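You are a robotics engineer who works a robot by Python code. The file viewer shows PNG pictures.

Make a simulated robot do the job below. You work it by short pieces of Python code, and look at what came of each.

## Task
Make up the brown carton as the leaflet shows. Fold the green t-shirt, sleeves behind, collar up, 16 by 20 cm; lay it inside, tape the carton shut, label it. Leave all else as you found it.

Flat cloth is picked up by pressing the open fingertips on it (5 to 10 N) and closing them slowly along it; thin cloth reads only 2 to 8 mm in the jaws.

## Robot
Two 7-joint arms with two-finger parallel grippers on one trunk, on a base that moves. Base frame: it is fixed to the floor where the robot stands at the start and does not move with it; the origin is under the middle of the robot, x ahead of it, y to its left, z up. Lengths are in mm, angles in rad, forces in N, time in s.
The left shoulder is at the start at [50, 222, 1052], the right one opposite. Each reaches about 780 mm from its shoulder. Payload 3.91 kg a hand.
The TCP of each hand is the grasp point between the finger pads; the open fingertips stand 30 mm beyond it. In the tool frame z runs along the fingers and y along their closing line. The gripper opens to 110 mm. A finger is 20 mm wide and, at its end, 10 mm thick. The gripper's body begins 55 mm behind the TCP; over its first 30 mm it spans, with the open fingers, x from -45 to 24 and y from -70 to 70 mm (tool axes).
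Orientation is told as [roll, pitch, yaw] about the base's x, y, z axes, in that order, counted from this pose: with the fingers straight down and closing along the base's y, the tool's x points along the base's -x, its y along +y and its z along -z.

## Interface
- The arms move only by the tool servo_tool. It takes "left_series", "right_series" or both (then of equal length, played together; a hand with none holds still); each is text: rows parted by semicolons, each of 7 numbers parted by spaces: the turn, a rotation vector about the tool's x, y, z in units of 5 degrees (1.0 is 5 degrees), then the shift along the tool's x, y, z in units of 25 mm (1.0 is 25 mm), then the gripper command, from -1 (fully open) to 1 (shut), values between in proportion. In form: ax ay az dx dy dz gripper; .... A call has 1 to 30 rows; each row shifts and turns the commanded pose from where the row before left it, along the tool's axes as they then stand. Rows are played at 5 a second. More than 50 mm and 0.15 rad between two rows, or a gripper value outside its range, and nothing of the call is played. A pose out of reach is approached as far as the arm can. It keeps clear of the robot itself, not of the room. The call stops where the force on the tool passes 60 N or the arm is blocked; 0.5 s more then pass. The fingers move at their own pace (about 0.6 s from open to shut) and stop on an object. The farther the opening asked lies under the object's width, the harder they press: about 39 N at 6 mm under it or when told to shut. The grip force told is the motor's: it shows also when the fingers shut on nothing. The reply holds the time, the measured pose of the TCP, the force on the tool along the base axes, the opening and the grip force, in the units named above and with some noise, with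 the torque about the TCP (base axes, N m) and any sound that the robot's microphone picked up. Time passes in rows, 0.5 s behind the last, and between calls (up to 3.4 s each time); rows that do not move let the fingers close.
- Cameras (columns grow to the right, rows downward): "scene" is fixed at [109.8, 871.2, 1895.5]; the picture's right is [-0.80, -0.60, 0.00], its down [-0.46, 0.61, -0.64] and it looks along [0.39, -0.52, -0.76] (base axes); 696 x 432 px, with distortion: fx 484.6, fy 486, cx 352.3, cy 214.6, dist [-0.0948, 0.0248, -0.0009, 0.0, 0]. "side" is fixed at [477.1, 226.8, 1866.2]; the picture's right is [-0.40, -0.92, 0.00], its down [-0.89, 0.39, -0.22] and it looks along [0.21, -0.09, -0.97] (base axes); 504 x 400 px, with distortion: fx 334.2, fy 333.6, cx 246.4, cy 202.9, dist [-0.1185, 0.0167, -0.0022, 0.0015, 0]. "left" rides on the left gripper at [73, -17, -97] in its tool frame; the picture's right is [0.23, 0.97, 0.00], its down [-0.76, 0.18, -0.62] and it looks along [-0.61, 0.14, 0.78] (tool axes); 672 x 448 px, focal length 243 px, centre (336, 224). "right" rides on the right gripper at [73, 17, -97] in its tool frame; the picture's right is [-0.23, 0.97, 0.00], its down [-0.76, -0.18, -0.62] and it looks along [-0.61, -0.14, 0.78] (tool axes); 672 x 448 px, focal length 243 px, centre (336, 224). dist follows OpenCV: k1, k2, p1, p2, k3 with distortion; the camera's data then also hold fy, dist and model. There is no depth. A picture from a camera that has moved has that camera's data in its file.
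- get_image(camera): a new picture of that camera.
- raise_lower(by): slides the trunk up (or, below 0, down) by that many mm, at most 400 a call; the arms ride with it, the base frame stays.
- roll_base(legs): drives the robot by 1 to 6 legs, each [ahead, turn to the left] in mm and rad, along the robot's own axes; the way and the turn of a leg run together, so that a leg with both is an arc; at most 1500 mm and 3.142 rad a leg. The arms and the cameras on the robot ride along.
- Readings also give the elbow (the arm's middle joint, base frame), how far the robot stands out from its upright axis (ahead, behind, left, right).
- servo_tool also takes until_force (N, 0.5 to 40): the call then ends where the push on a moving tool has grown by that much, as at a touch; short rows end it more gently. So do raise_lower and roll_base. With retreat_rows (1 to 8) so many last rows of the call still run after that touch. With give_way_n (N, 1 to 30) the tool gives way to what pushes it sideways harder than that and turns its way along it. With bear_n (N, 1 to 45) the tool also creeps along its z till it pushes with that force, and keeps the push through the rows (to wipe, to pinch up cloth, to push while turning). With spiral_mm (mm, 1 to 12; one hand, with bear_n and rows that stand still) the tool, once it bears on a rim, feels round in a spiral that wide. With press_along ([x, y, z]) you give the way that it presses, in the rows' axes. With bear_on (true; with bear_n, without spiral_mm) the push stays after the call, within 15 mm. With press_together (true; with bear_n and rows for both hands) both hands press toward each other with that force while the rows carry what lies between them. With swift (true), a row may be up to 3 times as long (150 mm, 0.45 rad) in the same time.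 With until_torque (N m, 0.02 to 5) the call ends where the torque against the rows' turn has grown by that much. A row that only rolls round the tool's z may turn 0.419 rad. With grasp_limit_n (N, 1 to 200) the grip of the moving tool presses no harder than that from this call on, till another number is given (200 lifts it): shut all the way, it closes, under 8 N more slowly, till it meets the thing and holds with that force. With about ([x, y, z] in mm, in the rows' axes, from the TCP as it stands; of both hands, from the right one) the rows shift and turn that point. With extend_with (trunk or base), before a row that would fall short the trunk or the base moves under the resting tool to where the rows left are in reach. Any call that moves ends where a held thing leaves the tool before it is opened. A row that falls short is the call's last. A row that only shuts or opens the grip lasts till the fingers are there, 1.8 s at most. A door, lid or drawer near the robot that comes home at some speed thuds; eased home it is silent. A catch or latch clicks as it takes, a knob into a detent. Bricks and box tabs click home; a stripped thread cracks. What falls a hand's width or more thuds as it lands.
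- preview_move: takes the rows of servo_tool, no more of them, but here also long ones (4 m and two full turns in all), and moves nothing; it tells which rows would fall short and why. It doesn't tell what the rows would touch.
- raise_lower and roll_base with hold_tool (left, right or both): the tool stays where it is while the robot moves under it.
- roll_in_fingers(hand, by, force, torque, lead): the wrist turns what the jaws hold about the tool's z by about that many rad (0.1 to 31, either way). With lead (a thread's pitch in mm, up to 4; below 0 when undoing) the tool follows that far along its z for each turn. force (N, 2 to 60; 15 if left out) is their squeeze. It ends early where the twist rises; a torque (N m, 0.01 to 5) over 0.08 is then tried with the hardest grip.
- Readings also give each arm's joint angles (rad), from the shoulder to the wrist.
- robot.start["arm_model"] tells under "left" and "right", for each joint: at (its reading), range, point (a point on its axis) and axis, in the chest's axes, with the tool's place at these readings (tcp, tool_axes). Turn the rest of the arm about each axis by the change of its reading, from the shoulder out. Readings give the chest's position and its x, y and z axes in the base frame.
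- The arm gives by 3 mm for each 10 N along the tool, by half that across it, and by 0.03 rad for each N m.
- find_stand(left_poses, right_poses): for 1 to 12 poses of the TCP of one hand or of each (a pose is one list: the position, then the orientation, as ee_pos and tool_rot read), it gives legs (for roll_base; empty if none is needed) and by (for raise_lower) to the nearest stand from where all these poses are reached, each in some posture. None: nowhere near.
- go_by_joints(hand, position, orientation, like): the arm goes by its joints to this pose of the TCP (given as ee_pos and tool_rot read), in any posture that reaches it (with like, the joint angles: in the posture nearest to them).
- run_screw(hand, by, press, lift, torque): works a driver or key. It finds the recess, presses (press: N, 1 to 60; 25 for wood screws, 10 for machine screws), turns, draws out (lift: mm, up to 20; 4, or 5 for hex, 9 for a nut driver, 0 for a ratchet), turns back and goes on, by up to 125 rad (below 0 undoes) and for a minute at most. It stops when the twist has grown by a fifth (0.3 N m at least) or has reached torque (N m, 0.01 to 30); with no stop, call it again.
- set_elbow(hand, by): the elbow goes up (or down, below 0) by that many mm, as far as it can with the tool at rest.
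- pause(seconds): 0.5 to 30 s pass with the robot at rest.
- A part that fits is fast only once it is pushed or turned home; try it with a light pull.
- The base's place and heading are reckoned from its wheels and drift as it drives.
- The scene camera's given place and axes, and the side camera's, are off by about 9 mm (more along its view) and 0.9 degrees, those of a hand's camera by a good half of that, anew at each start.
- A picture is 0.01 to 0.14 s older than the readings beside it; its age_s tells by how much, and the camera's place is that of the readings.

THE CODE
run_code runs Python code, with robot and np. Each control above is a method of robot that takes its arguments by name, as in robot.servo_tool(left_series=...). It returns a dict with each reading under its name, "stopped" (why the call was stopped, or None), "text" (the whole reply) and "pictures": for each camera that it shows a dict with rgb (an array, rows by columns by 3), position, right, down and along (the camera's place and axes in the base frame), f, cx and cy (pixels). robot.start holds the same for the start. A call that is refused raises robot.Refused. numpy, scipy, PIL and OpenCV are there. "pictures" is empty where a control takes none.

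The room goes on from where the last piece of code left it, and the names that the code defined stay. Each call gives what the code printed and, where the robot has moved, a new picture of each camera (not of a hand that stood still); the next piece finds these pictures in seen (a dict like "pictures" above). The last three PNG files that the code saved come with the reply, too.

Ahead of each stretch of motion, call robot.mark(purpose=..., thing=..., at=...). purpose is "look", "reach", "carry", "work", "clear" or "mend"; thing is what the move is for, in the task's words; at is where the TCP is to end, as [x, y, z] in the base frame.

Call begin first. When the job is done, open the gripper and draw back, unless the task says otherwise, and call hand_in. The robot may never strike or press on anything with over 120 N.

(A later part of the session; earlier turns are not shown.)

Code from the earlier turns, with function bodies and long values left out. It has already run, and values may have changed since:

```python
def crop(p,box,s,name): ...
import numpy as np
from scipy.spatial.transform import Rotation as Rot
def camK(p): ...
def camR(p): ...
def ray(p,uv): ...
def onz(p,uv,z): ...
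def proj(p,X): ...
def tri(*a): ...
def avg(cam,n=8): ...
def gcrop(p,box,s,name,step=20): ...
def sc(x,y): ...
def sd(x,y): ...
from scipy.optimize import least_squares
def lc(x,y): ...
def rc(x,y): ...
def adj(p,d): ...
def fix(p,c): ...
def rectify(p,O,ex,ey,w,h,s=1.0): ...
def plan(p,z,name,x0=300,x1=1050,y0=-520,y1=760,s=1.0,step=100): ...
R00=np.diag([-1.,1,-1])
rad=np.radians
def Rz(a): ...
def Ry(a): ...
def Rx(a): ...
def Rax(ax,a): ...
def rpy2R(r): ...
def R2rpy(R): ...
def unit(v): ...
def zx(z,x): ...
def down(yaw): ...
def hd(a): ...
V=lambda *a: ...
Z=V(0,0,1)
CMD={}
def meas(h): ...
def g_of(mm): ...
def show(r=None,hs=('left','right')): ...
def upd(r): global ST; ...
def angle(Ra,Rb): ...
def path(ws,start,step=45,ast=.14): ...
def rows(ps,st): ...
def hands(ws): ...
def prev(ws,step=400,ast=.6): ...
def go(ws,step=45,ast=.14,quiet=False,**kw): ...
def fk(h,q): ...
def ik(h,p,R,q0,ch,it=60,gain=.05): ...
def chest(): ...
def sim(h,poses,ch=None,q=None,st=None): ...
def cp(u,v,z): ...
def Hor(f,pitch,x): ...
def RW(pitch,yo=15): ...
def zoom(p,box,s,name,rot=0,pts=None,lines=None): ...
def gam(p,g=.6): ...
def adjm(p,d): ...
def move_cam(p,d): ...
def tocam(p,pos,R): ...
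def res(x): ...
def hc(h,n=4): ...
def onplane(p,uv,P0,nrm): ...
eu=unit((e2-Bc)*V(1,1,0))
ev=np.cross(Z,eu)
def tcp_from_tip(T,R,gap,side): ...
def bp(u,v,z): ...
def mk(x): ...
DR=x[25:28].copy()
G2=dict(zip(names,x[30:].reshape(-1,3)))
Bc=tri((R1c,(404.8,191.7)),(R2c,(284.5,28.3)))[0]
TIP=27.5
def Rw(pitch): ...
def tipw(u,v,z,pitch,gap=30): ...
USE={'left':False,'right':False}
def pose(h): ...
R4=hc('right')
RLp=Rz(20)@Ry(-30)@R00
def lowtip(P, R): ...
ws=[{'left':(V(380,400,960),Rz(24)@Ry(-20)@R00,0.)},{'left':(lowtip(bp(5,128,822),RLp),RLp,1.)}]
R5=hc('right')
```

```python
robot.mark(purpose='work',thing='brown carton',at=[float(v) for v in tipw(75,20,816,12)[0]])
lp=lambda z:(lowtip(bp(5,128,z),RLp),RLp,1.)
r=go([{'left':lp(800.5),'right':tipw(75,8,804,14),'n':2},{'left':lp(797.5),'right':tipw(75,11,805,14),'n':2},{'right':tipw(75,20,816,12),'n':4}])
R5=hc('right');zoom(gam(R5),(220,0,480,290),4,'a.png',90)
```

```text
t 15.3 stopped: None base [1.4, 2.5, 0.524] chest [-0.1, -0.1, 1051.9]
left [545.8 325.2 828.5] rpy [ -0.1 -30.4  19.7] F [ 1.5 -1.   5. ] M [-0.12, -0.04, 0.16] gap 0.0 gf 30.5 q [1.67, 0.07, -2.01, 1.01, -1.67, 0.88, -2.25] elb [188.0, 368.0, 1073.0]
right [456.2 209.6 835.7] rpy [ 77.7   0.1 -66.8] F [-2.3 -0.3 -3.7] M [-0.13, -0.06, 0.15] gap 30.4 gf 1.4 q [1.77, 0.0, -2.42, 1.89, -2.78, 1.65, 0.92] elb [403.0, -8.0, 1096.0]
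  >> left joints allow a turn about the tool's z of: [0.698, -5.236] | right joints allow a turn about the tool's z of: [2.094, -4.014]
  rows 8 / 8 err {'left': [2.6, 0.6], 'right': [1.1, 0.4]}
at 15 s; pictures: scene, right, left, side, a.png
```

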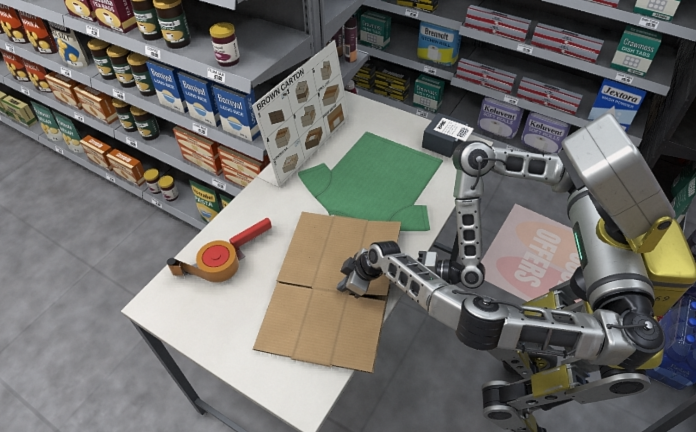

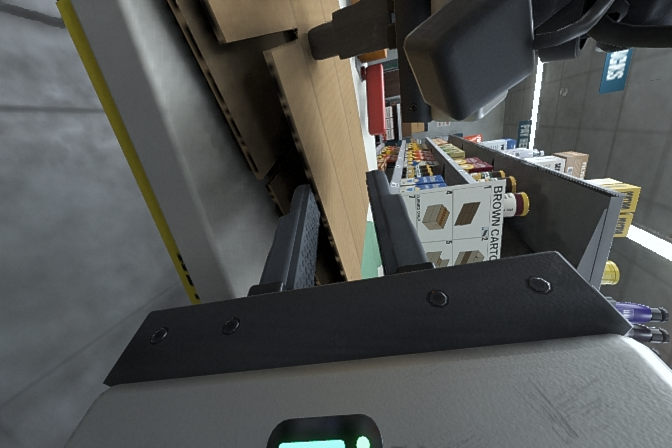

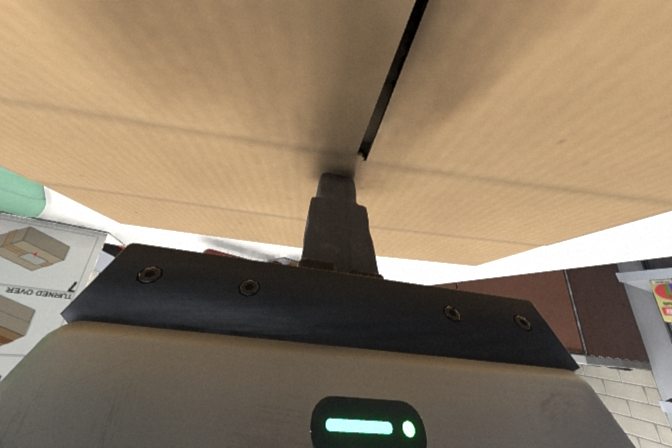

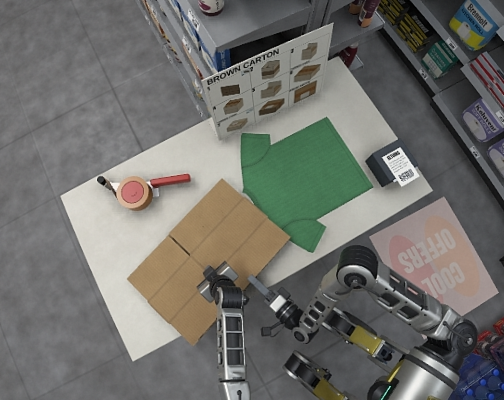

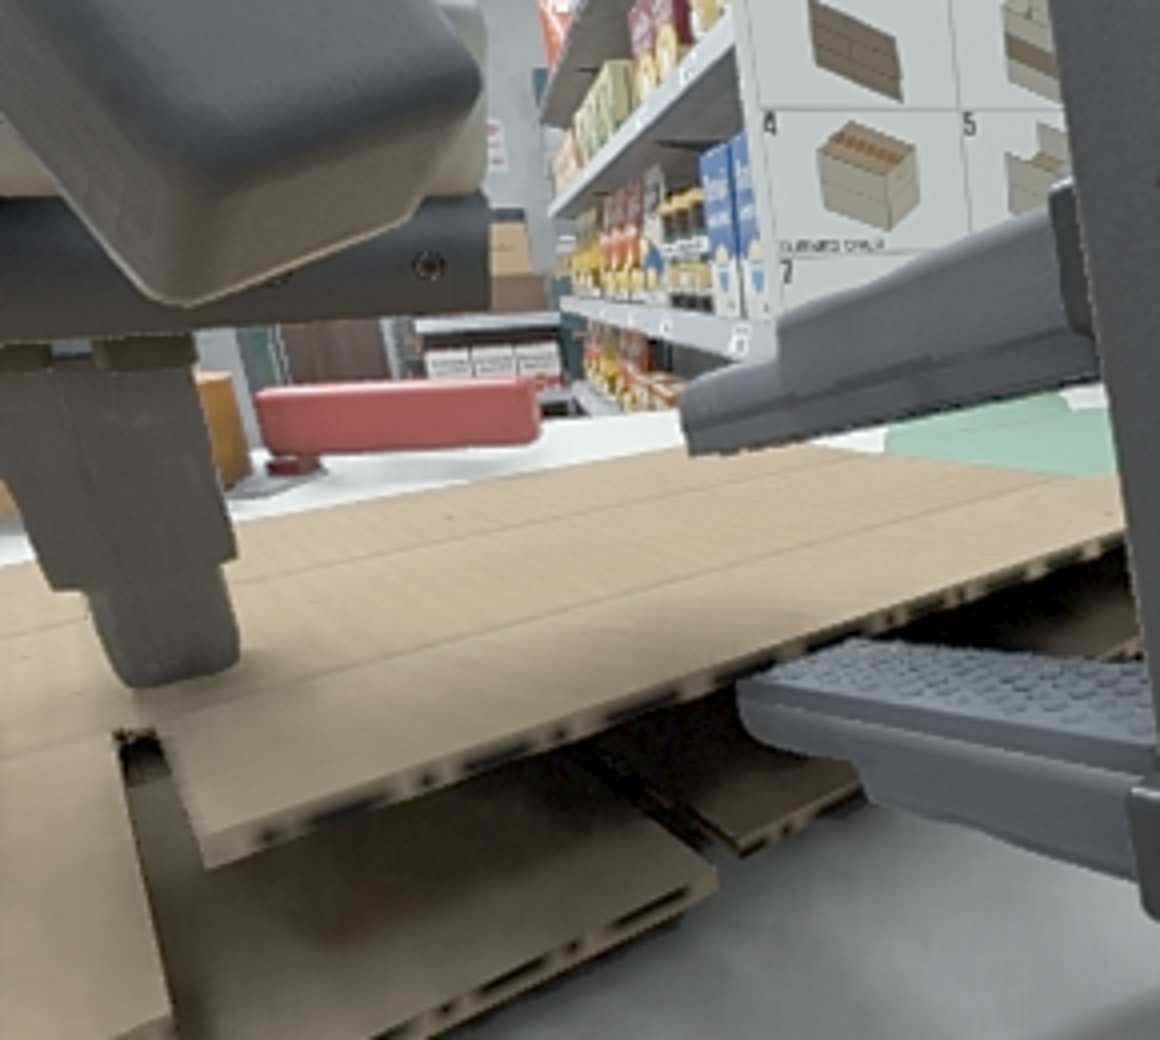

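```python
USE['left']=True
r=go([{'left':lp(789),'right':tipw(75,22,809,12),'n':3},{'left':lp(782.5),'right':tipw(75,25,806,12),'n':4}])
R5=hc('right');zoom(gam(R5),(220,0,480,290),4,'a.png',90)
```

```text
t 17.2 stopped: None base [1.4, 2.5, 0.524] chest [-1.5, -0.8, 1052.0]
left [545.7 325.3 824.5] rpy [ -0.1 -31.1  19.8] F [-2.5 -1.2 23.3] M [-0.06, 0.13, 0.2] gap 0.0 gf 30.3 q [1.66, 0.06, -2.02, 1.0, -1.68, 0.87, -2.23] elb [189.0, 368.0, 1070.0]
right [460.8 211.8 827.2] rpy [ 78.2   0.2 -66.4] F [-2.1  0.3 -2.2] M [-0.06, -0.15, 0.07] gap 30.4 gf 1.6 q [1.74, -0.0, -2.44, 1.86, -2.81, 1.63, 0.93] elb [404.0, -7.0, 1088.0]
  >> left joints allow a turn about the tool's z of: [0.698, -5.236] | right joints allow a turn about the tool's z of: [2.094, -4.014]
  rows 7 / 7 err {'left': [13.4, 1.1], 'right': [1.1, 0.3]}
at 17 s; pictures: scene, right, left, side, a.png
```

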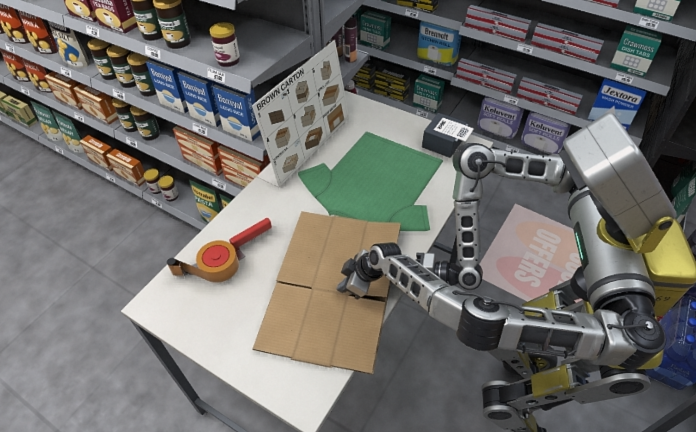

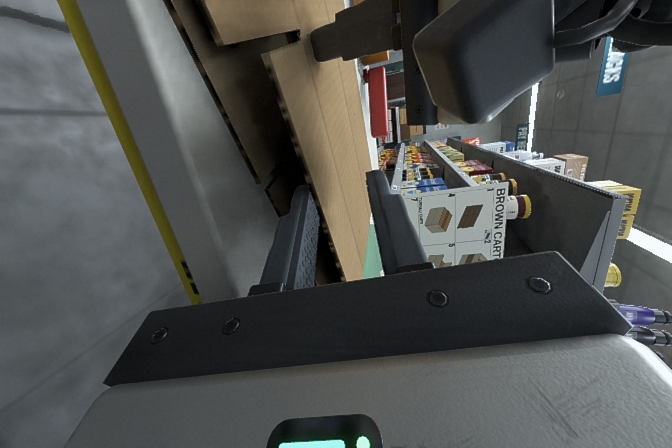

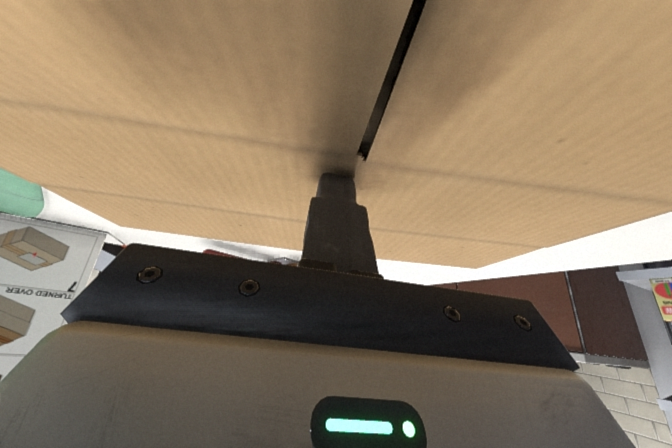

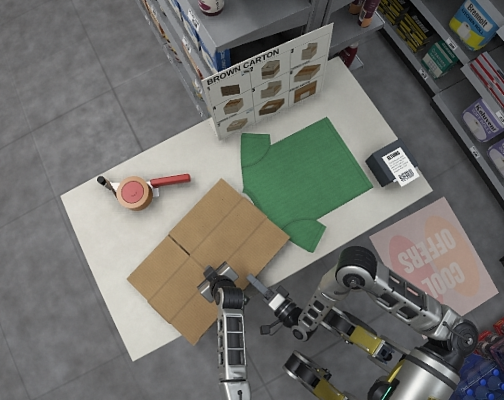

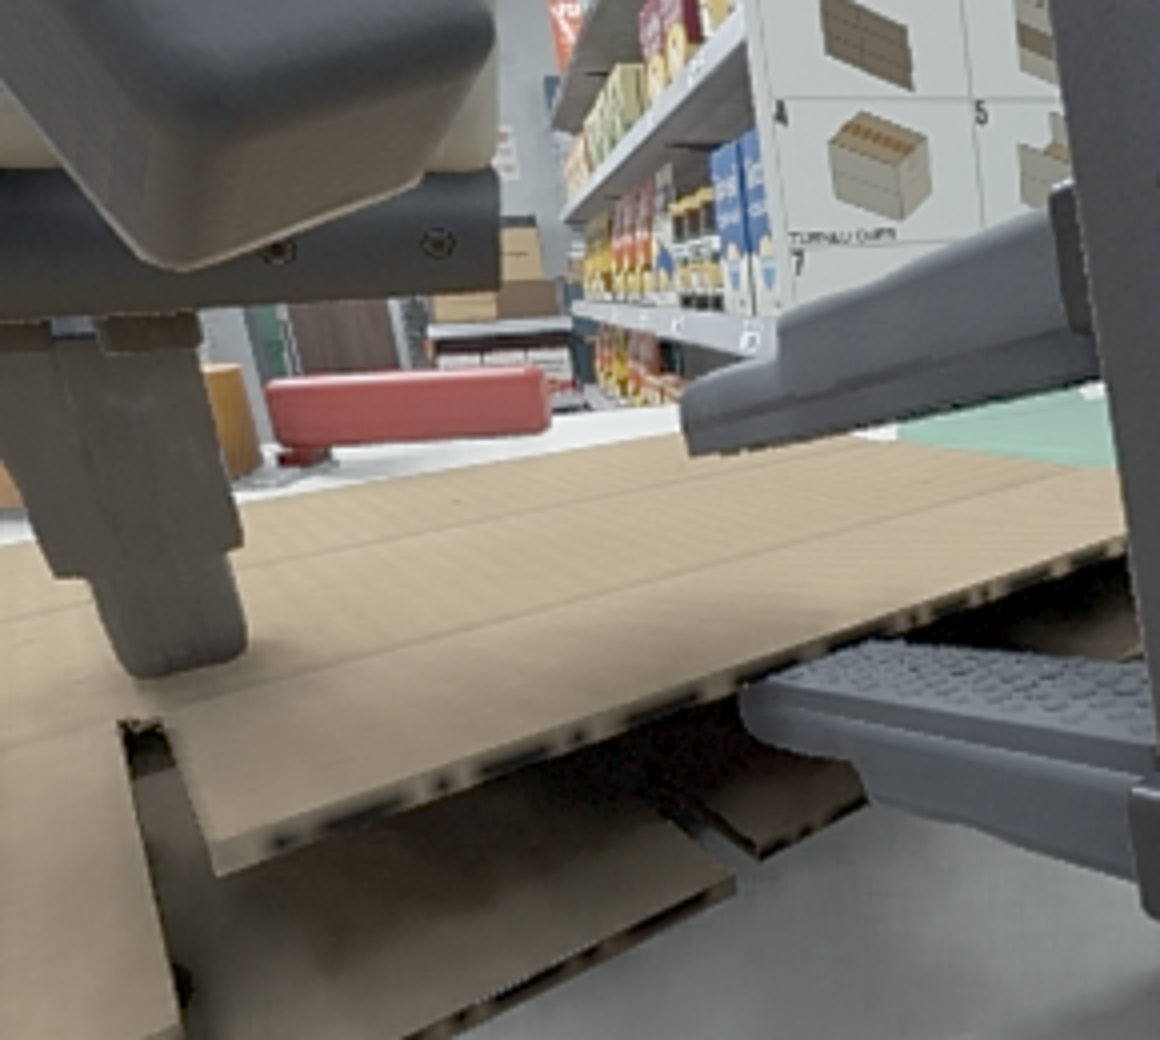

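```python
r=go([{'left':lp(786),'right':tipw(75,41,802.5,10),'n':3},{'right':tipw(75,57,799.8,10),'n':3}])
R5=hc('right');zoom(gam(R5),(220,0,480,290),4,'a.png',90)
```

```text
t 18.6 stopped: None base [1.2, 2.4, 0.524] chest [-2.2, -1.3, 1052.0]
left [545.7 325.3 824.6] rpy [ -0.1 -31.1  19.8] F [ 2.1 -0.2 16.7] M [-0.05, 0.04, 0.22] gap 0.0 gf 30.5 q [1.66, 0.06, -2.02, 1.0, -1.68, 0.87, -2.24] elb [189.0, 367.0, 1069.0]
right [481.6 221.6 818.9] rpy [ 78.1  -0.3 -66.9] F [-18.3  -8.9   1.3] M [-0.49, 0.41, -0.16] gap 30.4 gf 1.0 q [1.72, -0.0, -2.45, 1.76, -2.82, 1.56, 0.91] elb [404.0, -7.0, 1081.0]
  >> left joints allow a turn about the tool's z of: [0.698, -5.236] | right joints allow a turn about the tool's z of: [2.094, -4.014]
  rows 6 / 6 err {'left': [10.0, 1.1], 'right': [9.1, 2.0]}
at 19 s; pictures: scene, right, side, a.png
```

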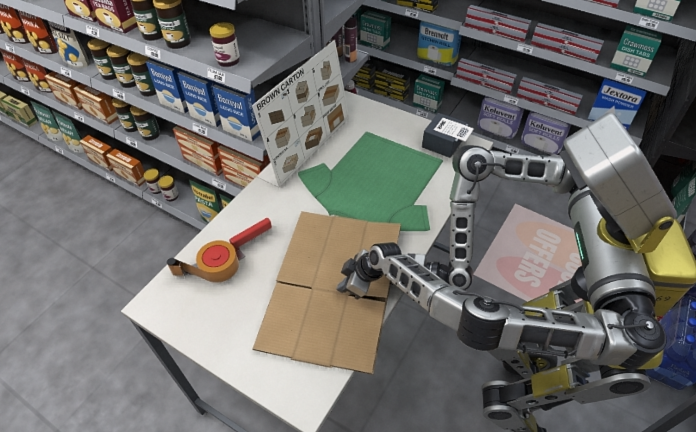

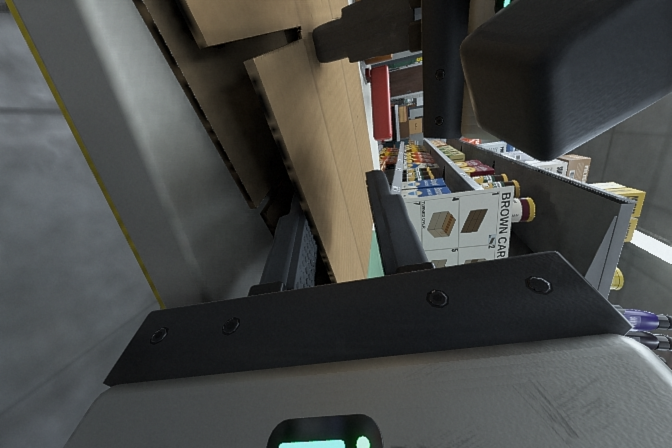

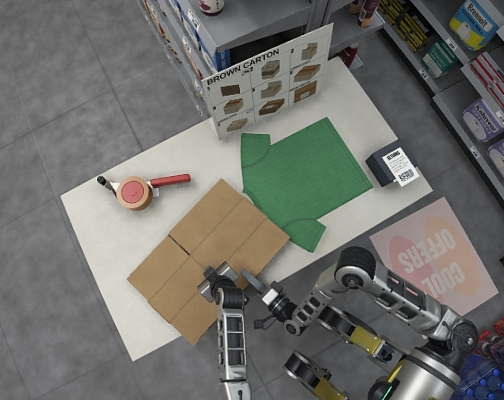

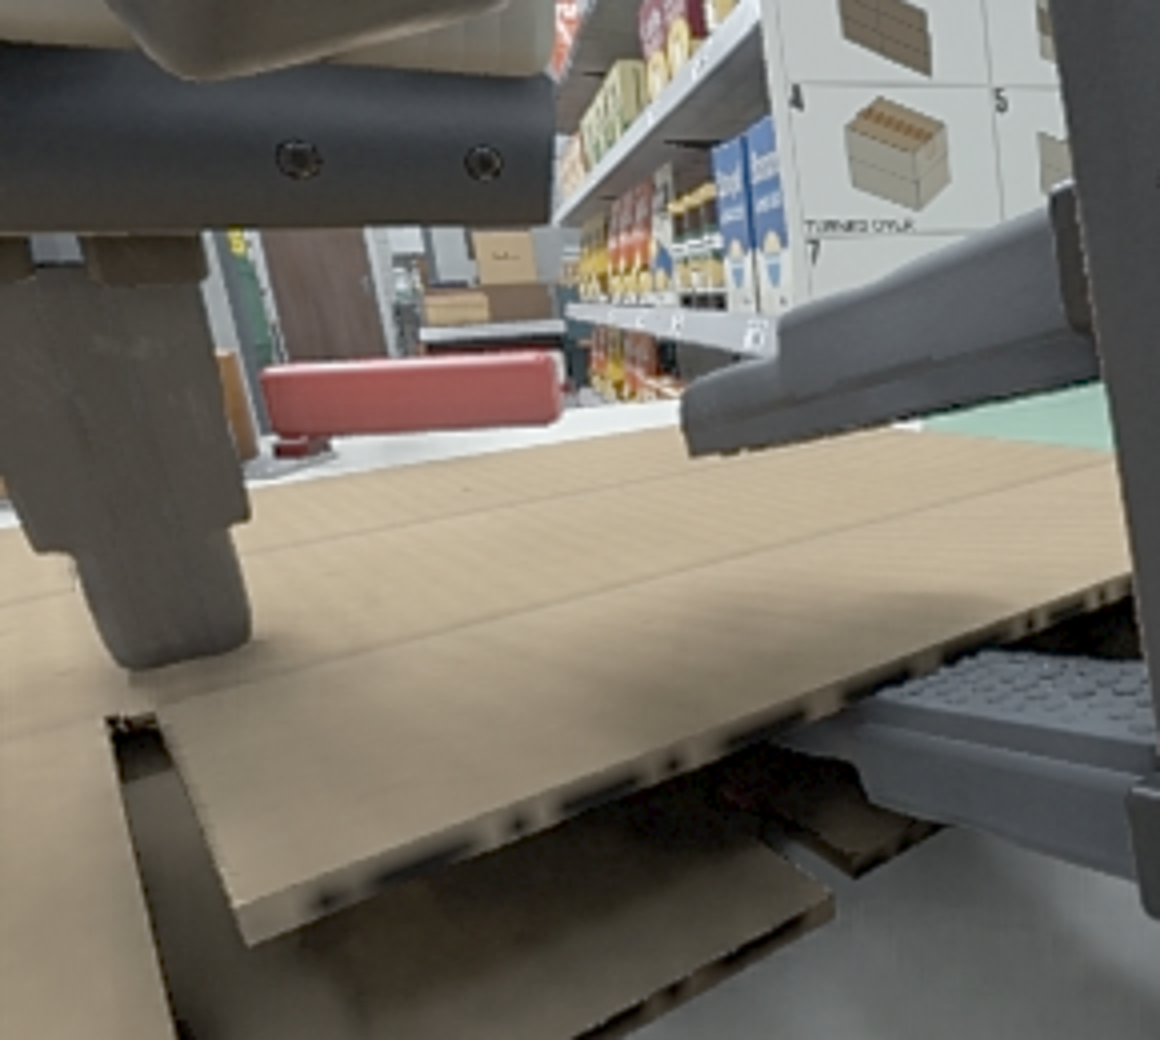

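```python
USE['left']=USE['right']=True
pr,Rr,_=tipw(75,48,803,13)
robot.mark(purpose='carry',thing='brown carton',at=[646,371,1065])
r=go([{'left':lp(797),'right':(pr,Rr,g_of(30))},{'left':lp(840),'right':(pr+V(0,0,2),Rr,g_of(10))},{'left':(V(520,400,900),RLp,1.),'right':(pr+V(0,0,2),Rr,1.),'n':3}])
USE['left']=USE['right']=False
R5=hc('right');zoom(gam(R5),(160,0,520,290),3,'a.png',90)
```

```text
t 20.1 stopped: None base [1.4, 2.5, 0.524] chest [0.1, -0.1, 1051.6]
left [520.6 400.7 901.1] rpy [  0.  -30.   19.7] F [ 0.5 -0.9 -0.3] M [0.03, 0.1, 0.03] gap 0.0 gf 30.1 q [1.78, 0.27, -1.94, 1.09, -1.57, 0.98, -2.44] elb [149.0, 414.0, 1107.0]
right [484.1 222.5 825.6] rpy [ 77.4  -0.2 -66.8] F [0.  2.6 0. ] M [-0.08, -0.56, -0.13] gap 3.0 gf 25.2 q [1.76, 0.0, -2.45, 1.78, -2.79, 1.54, 0.91] elb [404.0, -8.0, 1092.0]
  >> left joints allow a turn about the tool's z of: [0.524, -5.411] | right joints allow a turn about the tool's z of: [2.094, -4.014]
  rows 5 / 5 err {'left': [1.4, 0.3], 'right': [1.7, 0.5]}
at 20 s; pictures: scene, right, left, side, a.png
```

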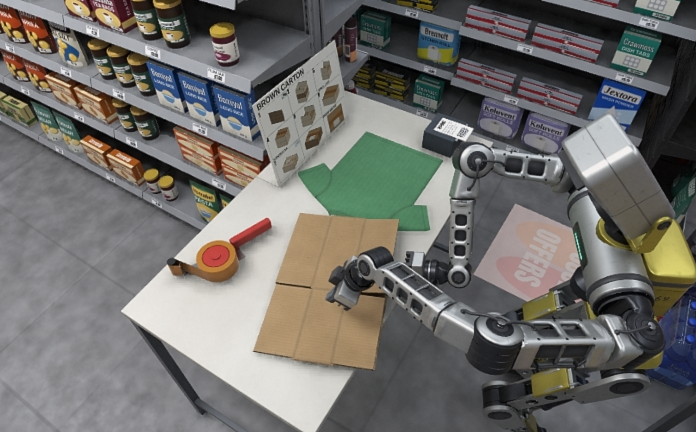

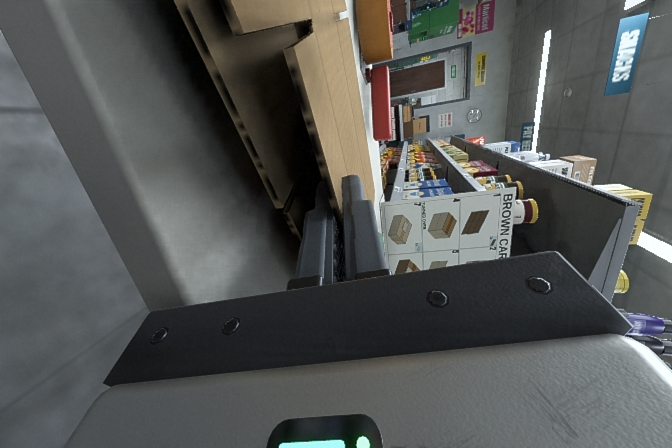

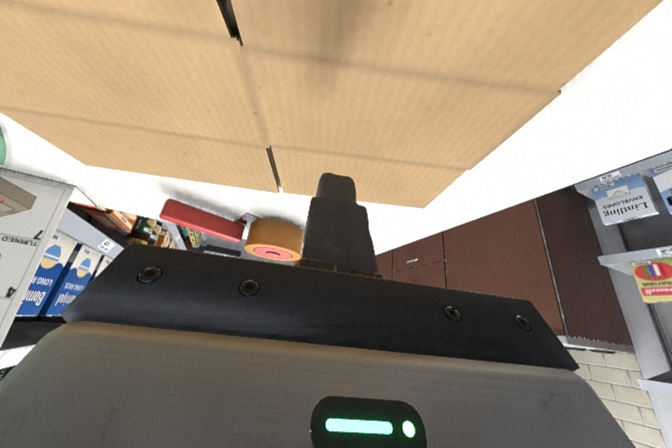

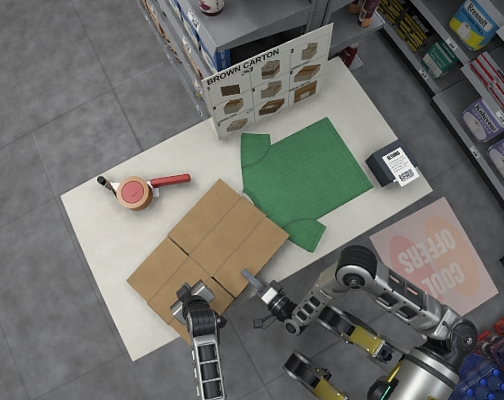

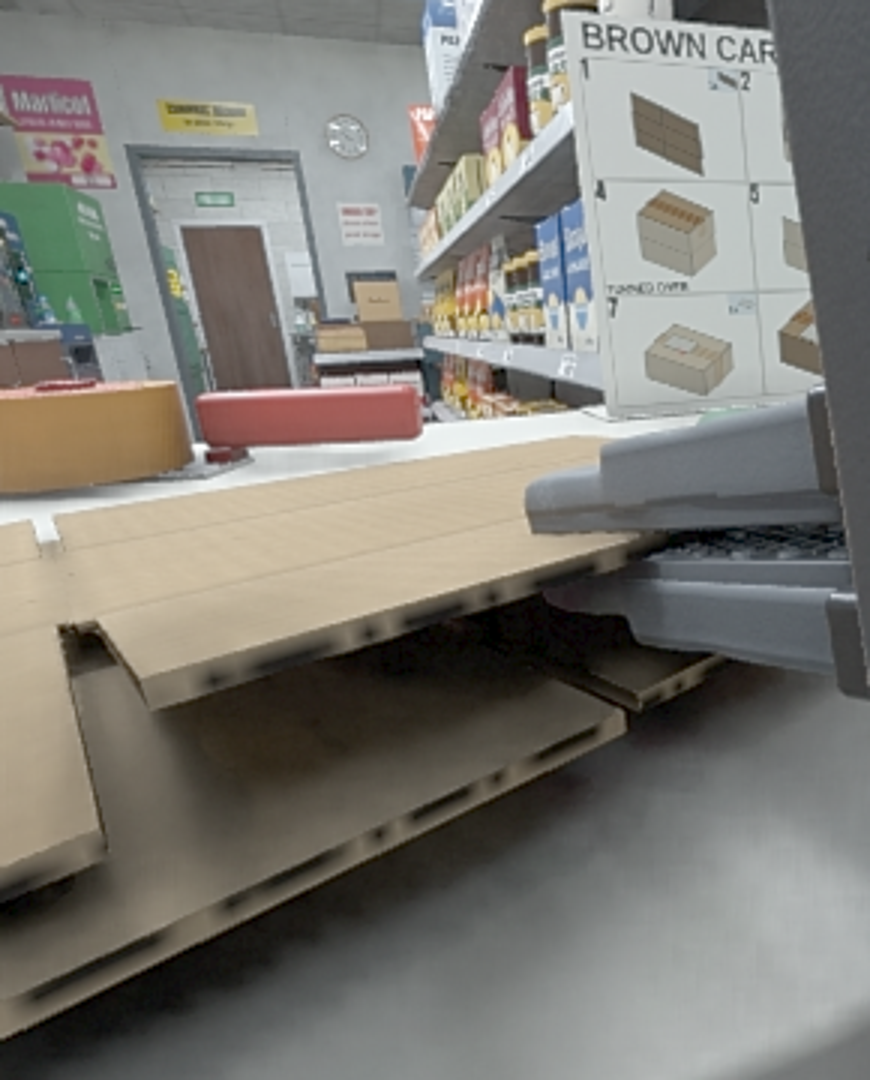

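```python
p_,R_=meas('right')
def zp(x_,y_,box=(160,0,520,290),s=3): # point of a zoom() picture turned by 90
    W=(box[2]-box[0])*s; return (box[0]+(W-y_)/s-.5, box[1]+x_/s-.5)
for nm,xy in [('Bc',(144,680)),('edge',(400,600)),('edge',(620,537)),('hinge',(98,621))]:
    X=onplane(R5,zp(*xy),p_+1.6*R_[:,1],R_[:,1]);print(nm,R_.T@(X-p_))
ch=(215,125,1200,30)
q=sim('right',[(V(520,240,930),Rw(35)),(V(500,240,1020),Rw(55))])
q=sim('right',[(V(646,371,1075),down(-70))],ch=ch,q=q,st=(V(715,365,1168),Rw(55)))
```

```text
Bc [ 72.7   1.6 -11.3]
edge [45.9  1.6 -5.2]
edge [10.4  1.6 -3. ]
hinge [75.9  1.6 77.7]
right [520. 240. 930.] q [1.96, 0.26, -2.08, 1.73, -2.28, 1.2, 0.28] elbow [ 422.  -83. 1153.] worst 0.0
right [ 500.  240. 1020.] q [2.04, 0.28, -1.8, 1.5, -1.71, 1.36, -0.22] elbow [ 413.  -92. 1180.] worst 0.0
right [ 646.  371. 1075.] q [1.82, 0.14, -1.73, 1.23, -1.3, 1.54, -0.33] elbow [ 631.   83. 1270.] worst 0.0
at 20 s; pictures: none, as the robot has not moved
```

```python
r=upd(robot.raise_lower(by=150));show()
Rup=down(-70)@Ry(-2.5)   # carton axis is 2.5 deg toward tool x
print(Rup@V(np.sin(rad(2.5)),0,np.cos(rad(2.5))))
ws=[{'left':(V(420,470,1150),Rz(28)@Ry(-10)@R00),'right':(V(465,230,1060),Rw(42))},{'left':(V(330,520,1195),down(35)),'right':(V(445,240,1112),Rw(68))},{'right':(V(430,246,1112),Rup)}]
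prev(ws)
```

```text
t 22.4 stopped: None base [1.4, 2.5, 0.524] chest [0.2, 0.2, 1202.6]
left [ 520.4  400.6 1049.6] rpy [  0.  -30.   19.7] F [-2.1  0.   0.3] M [-0.33, -0.17, -0.12] gap 0.0 gf 30.3 q [1.8, 0.26, -1.97, 1.09, -1.55, 0.96, -2.44] elb [149.0, 413.0, 1261.0]
right [484.2 222.4 973.9] rpy [ 77.1  -0.2 -66.7] F [ 1.9  1.5 -1.1] M [-0.1, -0.06, 0.28] gap 3.0 gf 24.6 q [1.75, 0.0, -2.46, 1.78, -2.79, 1.53, 0.92] elb [404.0, -8.0, 1241.0]
[ 0. -0. -1.]
3 rows: every row is in reach
at 22 s; pictures: scene, right, left, side
```

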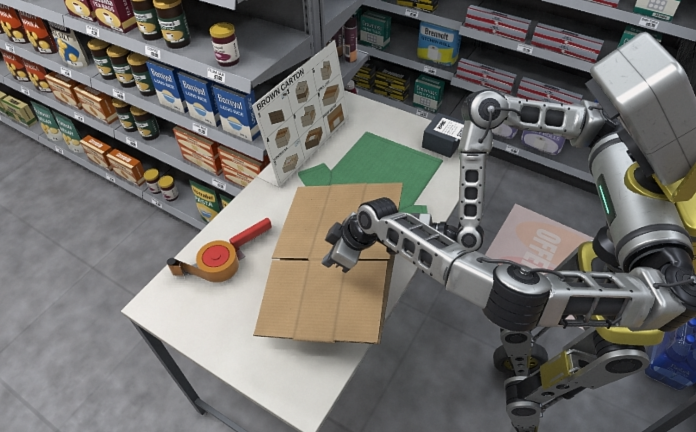

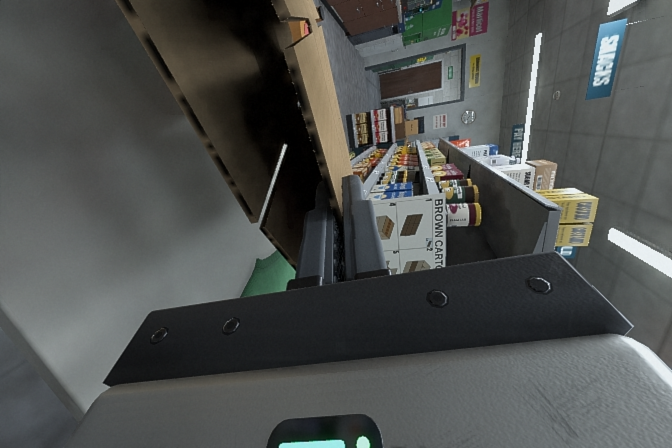

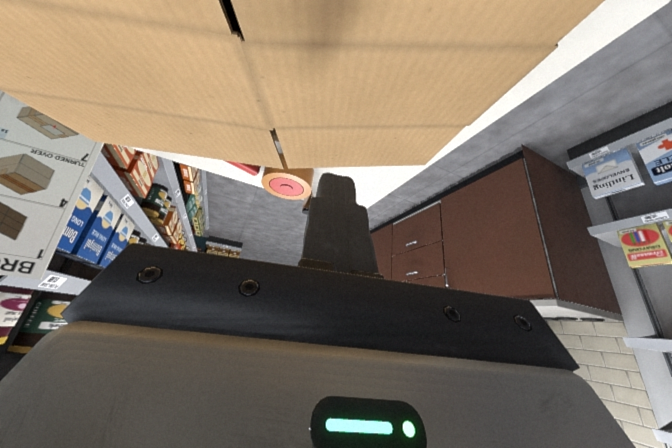

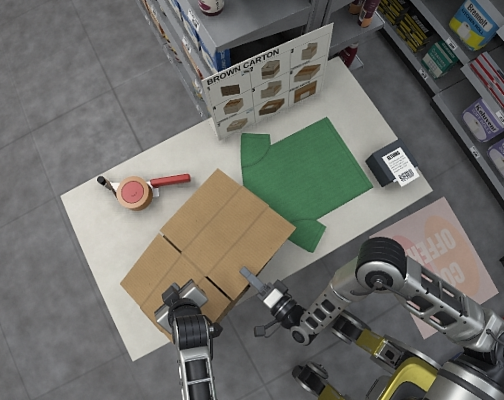

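```python
r=go(ws)
```

```text
t 25.2 stopped: None base [1.4, 2.5, 0.524] chest [-0.0, 0.0, 1202.3]
left [ 329.8  519.7 1195.7] rpy [ 0.   0.1 35.2] F [-0.1 -0.6  1.7] M [-0.19, 0.1, -0.13] gap 0.0 gf 30.6 q [2.08, 0.59, -1.89, 1.0, -1.21, 1.77, -2.67] elb [55.0, 462.0, 1321.0]
right [ 429.3  245.5 1113.9] rpy [  0.1  -2.1 -69.7] F [ 1.4 -0.4 -2.7] M [0.19, 0.15, -0.01] gap 3.0 gf 25.7 q [1.96, 0.09, -1.85, 1.18, -1.13, 1.55, -0.39] elb [399.0, -35.0, 1311.0]
  >> left joints allow a turn about the tool's z of: [0.349, -5.76] | right joints allow a turn about the tool's z of: [3.665, -2.618]
  rows 11 / 11 err {'left': [0.8, 0.2], 'right': [2.1, 0.5]}
at 25 s; pictures: scene, right, left, side
```

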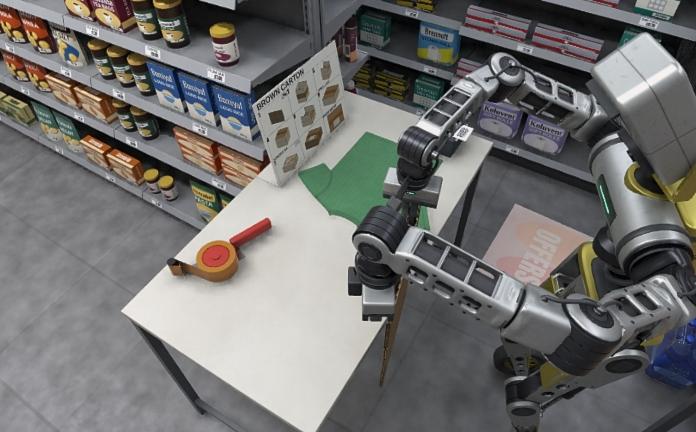

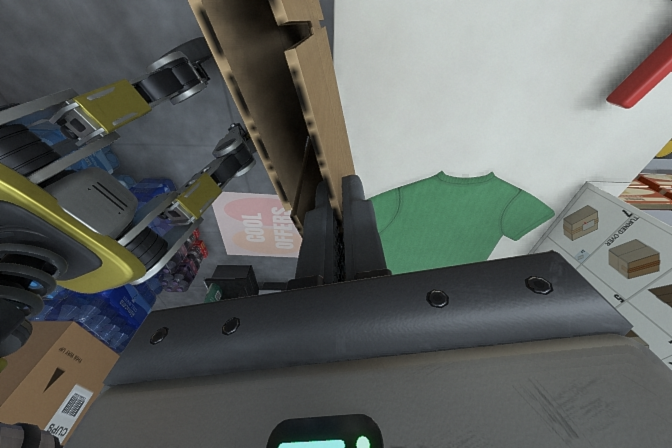

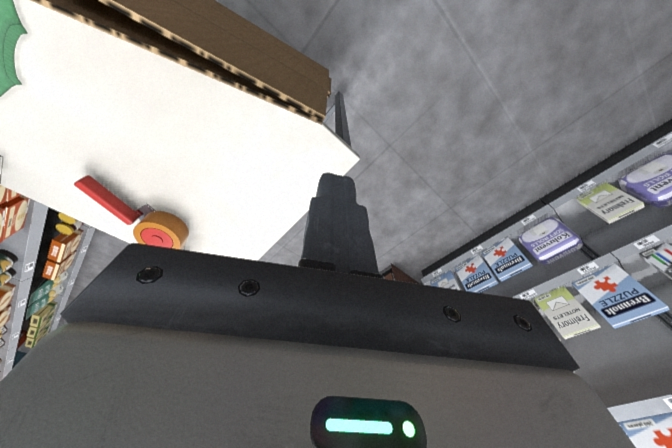

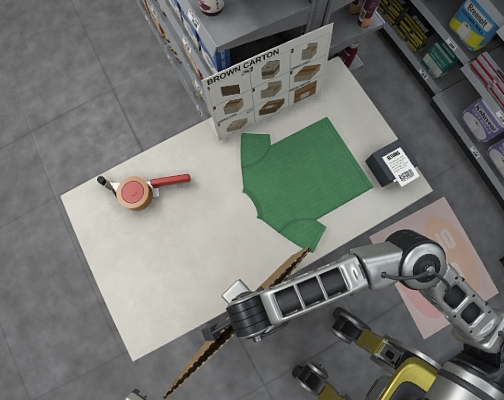

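```python
R6=hc('right');L6=hc('left');S2=fix(avg('scene',6),'S');D2=fix(avg('side',6),'D')
zoom(R6,(360,150,570,280),5,'a.png')
r=upd(robot.roll_base(legs=[[250,0]]));show()
```

```text
t 26.9 stopped: None base [227.6, 130.8, 0.519] chest [225.7, 130.9, 1202.3]
left [ 555.   650.5 1194.2] rpy [ 0.   0.2 35.2] F [ 0.3  0.5 -0.2] M [-0.42, -0.02, -0.21] gap 0.0 gf 30.3 q [2.08, 0.59, -1.89, 1.0, -1.21, 1.77, -2.67] elb [278.0, 592.0, 1321.0]
right [ 655.2  376.8 1112.3] rpy [ -0.4  -2.4 -69.7] F [ 0.1 -0.3 -2.6] M [0.09, -0.12, -0.18] gap 3.0 gf 25.8 q [1.96, 0.09, -1.85, 1.16, -1.13, 1.56, -0.39] elb [623.0, 96.0, 1310.0]
at 27 s; pictures: scene, right, left, side, a.png
```

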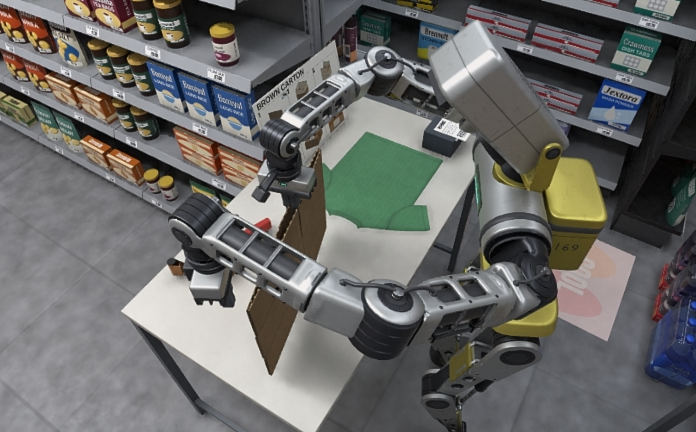

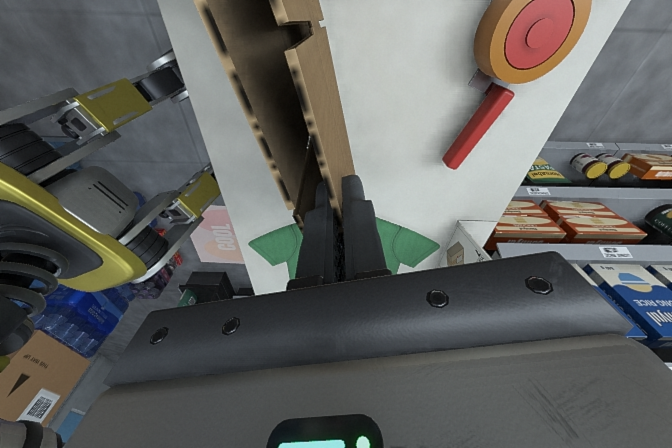

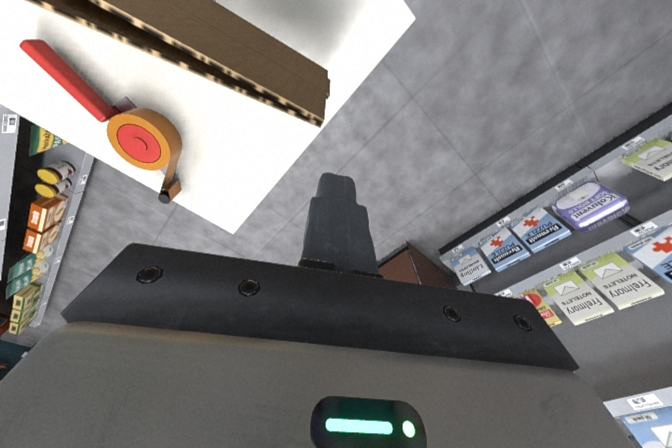

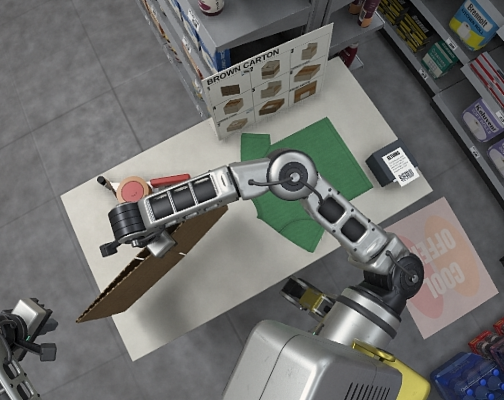

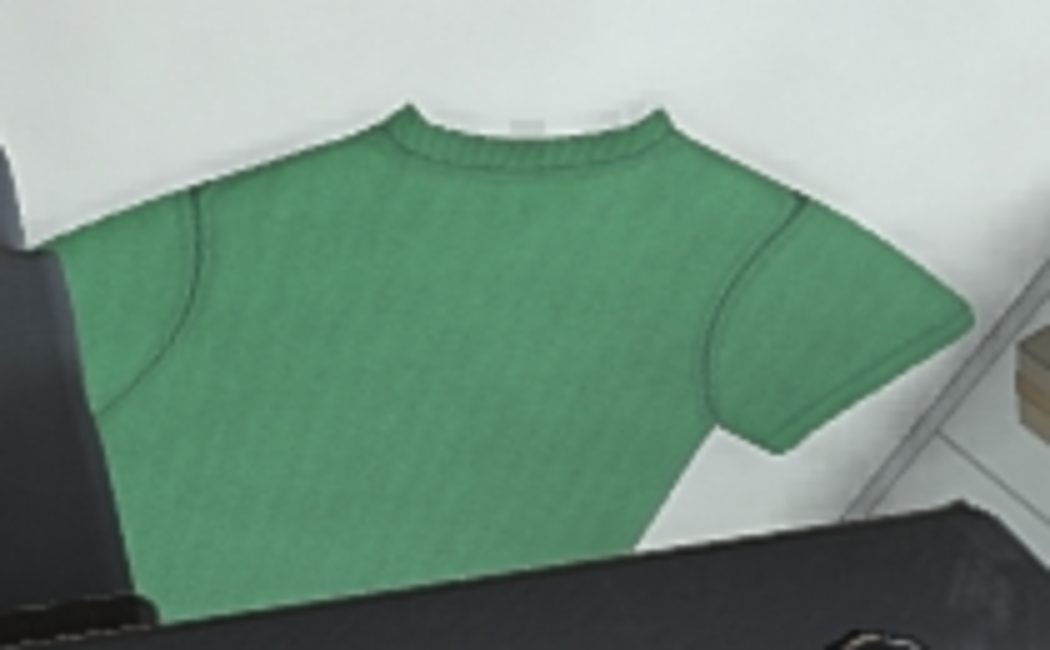

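```python
W=dict(G2)
def drift(ob):
    """ob: (picture in odometry frame, uv, world point); sets DR: world = Rz(DR[2]) odom + DR[:2]"""
    global DR
    s=least_squares(lambda d:np.concatenate([proj(move_cam(p,d),X)[0]-uv for p,uv,X in ob]+[(d-DR)/V(10,10,.02)]),DR,x_scale=[1,1,.002],loss='soft_l1')
    DR=s.x;print('drift',DR[:2],np.degrees(DR[2]).round(2),'res',s.fun[:-3].round(1))
def w2o(X): return Rot.from_rotvec([0,0,-DR[2]]).apply(np.array(X,float)-V(DR[0],DR[1],0))
def o2w(X): return Rot.from_rotvec([0,0,DR[2]]).apply(np.array(X,float))+V(DR[0],DR[1],0)
def fc(c,n=4):
    p=fix(avg({'S':'scene','D':'side'}[c],n),c);t=w2o(V(0,0,0));return move_cam(p,(t[0],t[1],-DR[2]))
L7=hc('left');R7=hc('right')
drift([(L7,(235,234),W['tableFL']),(L7,(415.5,17.5),W['tableNL']),(R7,(440,245),W['slvF1']),(R7,(248.5,244),W['slvN1']),(L7,(139,146.5),W['roll']),(R7,(535,33),W['roll'])])
S7=fc('S');D7=fc('D')
gcrop(gam(S7),(225,130,365,390),4,'a.png',10);gcrop(gam(D7),(60,190,250,340),5,'b.png',10);gcrop(gam(L7),(0,0,360,150),3,'c.png',20)
```

```text
drift [-2.2 -6.2] 0.06 res [-3.3 -1.   0.  -1.   0.  -0.2 -0.4 -2.2 -1.6 -3.4  4.  -1.3]
at 27 s; pictures: a.png, b.png, c.png
```

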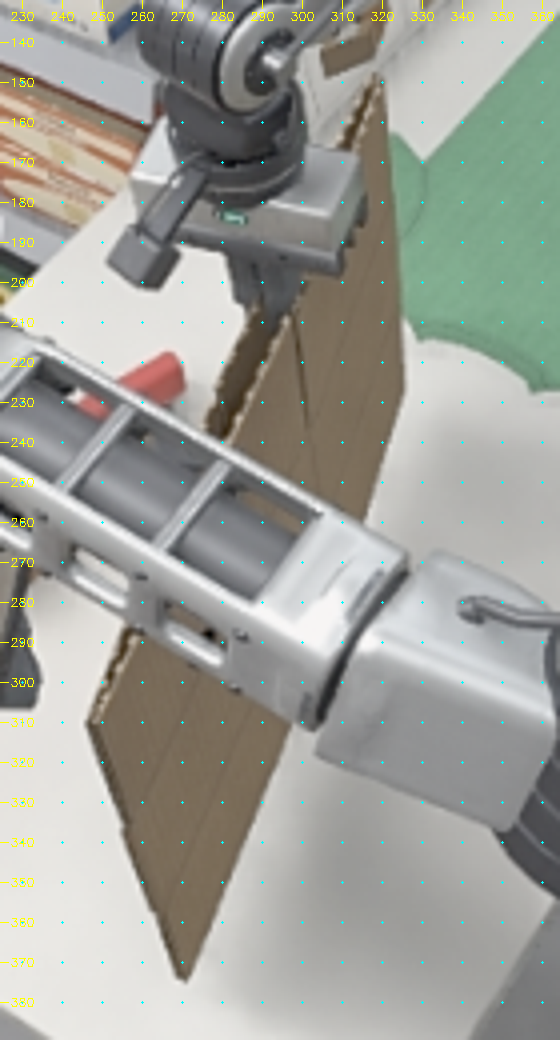

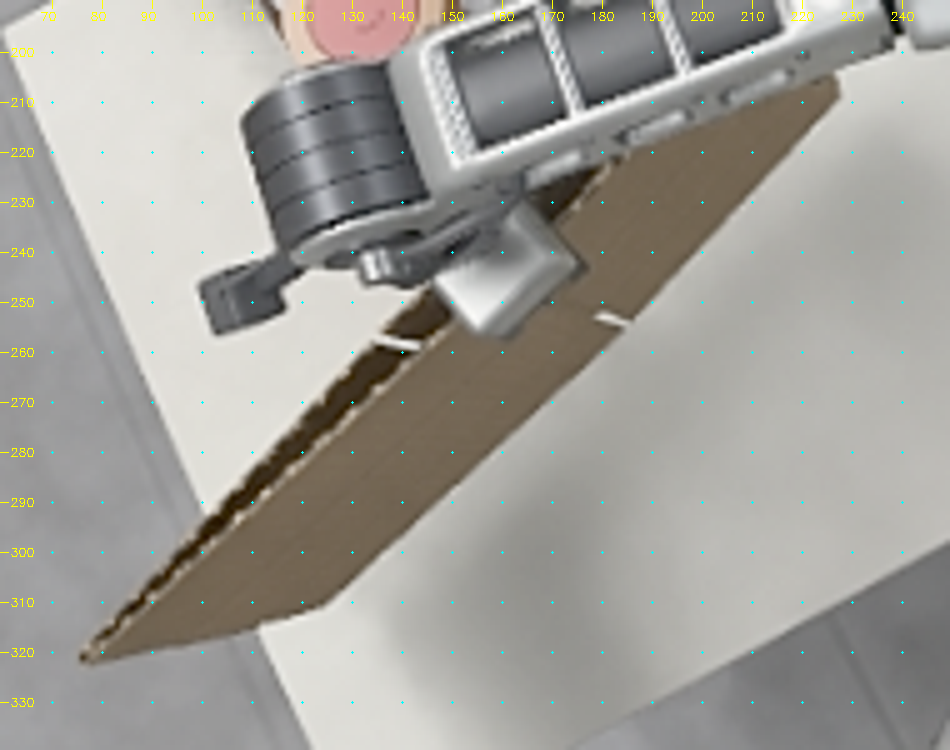

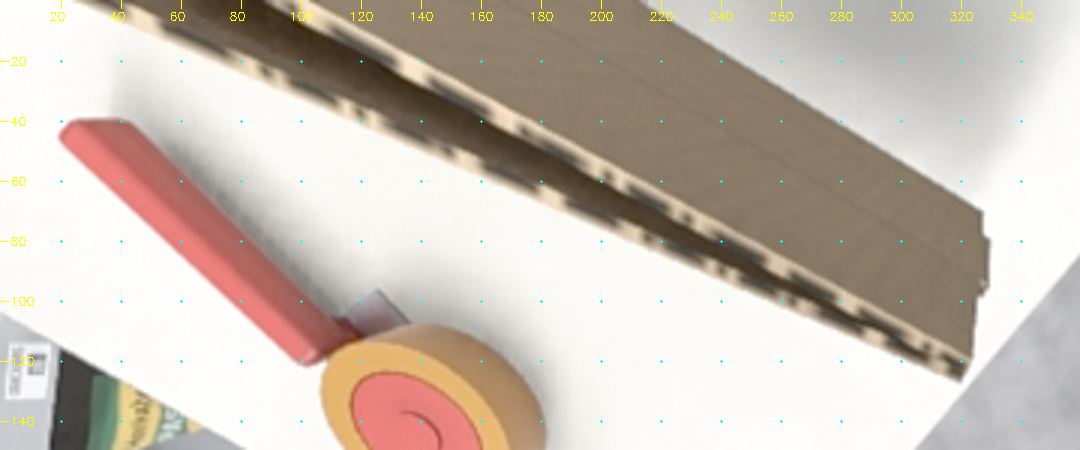

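```python
TLc=tri((S7,(247,311)),(D7,(76,321.5)),(L7,(323,120)));BLc=tri((S7,(270.5,375)),(D7,(125,310.5)),(L7,(327,70.5)));BRc=tri((S7,(325.5,227)),(D7,(227.5,208)))
print(TLc,BLc,BRc)
for nm,pc,uv,z in [('A0',L7,(320,126),1108),('A1',L7,(180,66),1110),('A2',L7,(120,37),1111),('A3',L7,(30,0),1112),('D1',L7,(200,57.5),1114),('D2',L7,(140,28),1115),('D3',L7,(85,0),1116),('Aslot',D7,(134,257.5),1112),('Aslot',R7,(279,25),1112),('Bc',R7,(286,51),1115),('Dend',R7,(296,217),1116),('Dmid',R7,(200,0),1116),('TR',S7,(319.5,148),1115)]:
    print(nm,onz(pc,uv,z))
print(meas('right'))
```

```text
(array([ 546.1,  627.7, 1111.2]), [1.8, 0.2, 2.0]) (array([546.4, 623.7, 812.6]), [1.5, 1.3, 0.6]) (array([716.1, 201.8, 816.6]), [0.2, 0.2])
A0 [ 549.6  628.6 1108. ]
A1 [ 588.6  542.9 1110. ]
A2 [ 600.4  512.7 1111. ]
A3 [ 618.7  474.6 1112. ]
D1 [ 573.8  550.1 1114. ]
D2 [ 585.7  520.6 1115. ]
D3 [ 594.8  496.7 1116. ]
Aslot [ 629.1  451.4 1112. ]
Aslot [ 625.4  449.6 1112. ]
Bc [ 627.8  443.8 1115. ]
Dend [ 631.7  379.3 1116. ]
Dmid [ 605.1  452.6 1116. ]
TR [ 716.1  203.5 1115. ]
(array([ 655.2,  376.8, 1112.3]), array([[-0.3,  0.9,  0. ],
       [ 0.9,  0.3, -0. ],
       [-0. , -0. , -1. ]]))
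at 27 s; pictures: none, as the robot has not moved
```

```python
K=V(624,447,0);beta=20.2
def pushA(th,r=165,off=12,ztip=1025,lean=15,yaw=30):
    R=Rax(hd(20),-lean)@down(yaw)
    T=K+r*hd(beta+90+th)+off*hd(beta+th)+ztip*Z
    return (T-28*R[:,2],R,1.)
print(pushA(3)[1][:,2])
RB=down(-69.8)@Ry(-2.0);PB=V(655,377,1080)
robot.mark(purpose='reach',thing='brown carton',at=[float(v) for v in pushA(3,off=22)[0]])
r=go([{'left':pushA(3,off=28,ztip=1130),'right':(PB,RB,1.)},{'left':pushA(3,off=24)}],quiet=True)
robot.mark(purpose='work',thing='brown carton',at=[float(v) for v in pushA(60,lean=22)[0]])
r=go([{'left':pushA(t,lean=15+7*t/60)} for t in (5,12,22,34,47,60)]);show(hs=['right'])
```

```text
[ 0.1 -0.2 -1. ]
t 30.1 stopped: None base [227.6, 130.8, 0.519] chest [224.0, 130.0, 1201.3]
left [ 460.4  496.9 1050.5] rpy [-21.7   3.5  29.7] F [ 1.1  1.2 -1.2] M [0.02, -0.01, 0.05] gap 0.0 gf 30.1 q [1.86, 1.09, -1.84, 1.98, -1.15, 1.27, -2.32] elb [158.0, 643.0, 1241.0]
  >> left joints allow a turn about the tool's z of: [0.698, -5.585]
  rows 6 / 6 err {'left': [0.7, 0.5]}
t 30.1 stopped: None base [227.6, 130.8, 0.519] chest [224.0, 130.0, 1201.3]
right [ 653.4  375.8 1081.6] rpy [ -0.3  -1.9 -69.1] F [-1.2 -0.7 -1.5] M [-0.07, 0.04, 0.15] gap 3.0 gf 25.6 q [1.91, 0.1, -1.87, 1.21, -1.17, 1.49, -0.38] elb [629.0, 95.0, 1295.0]
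  >> left joints allow a turn about the tool's z of: [0.698, -5.585]
at 30 s; pictures: scene, right, left, side
```

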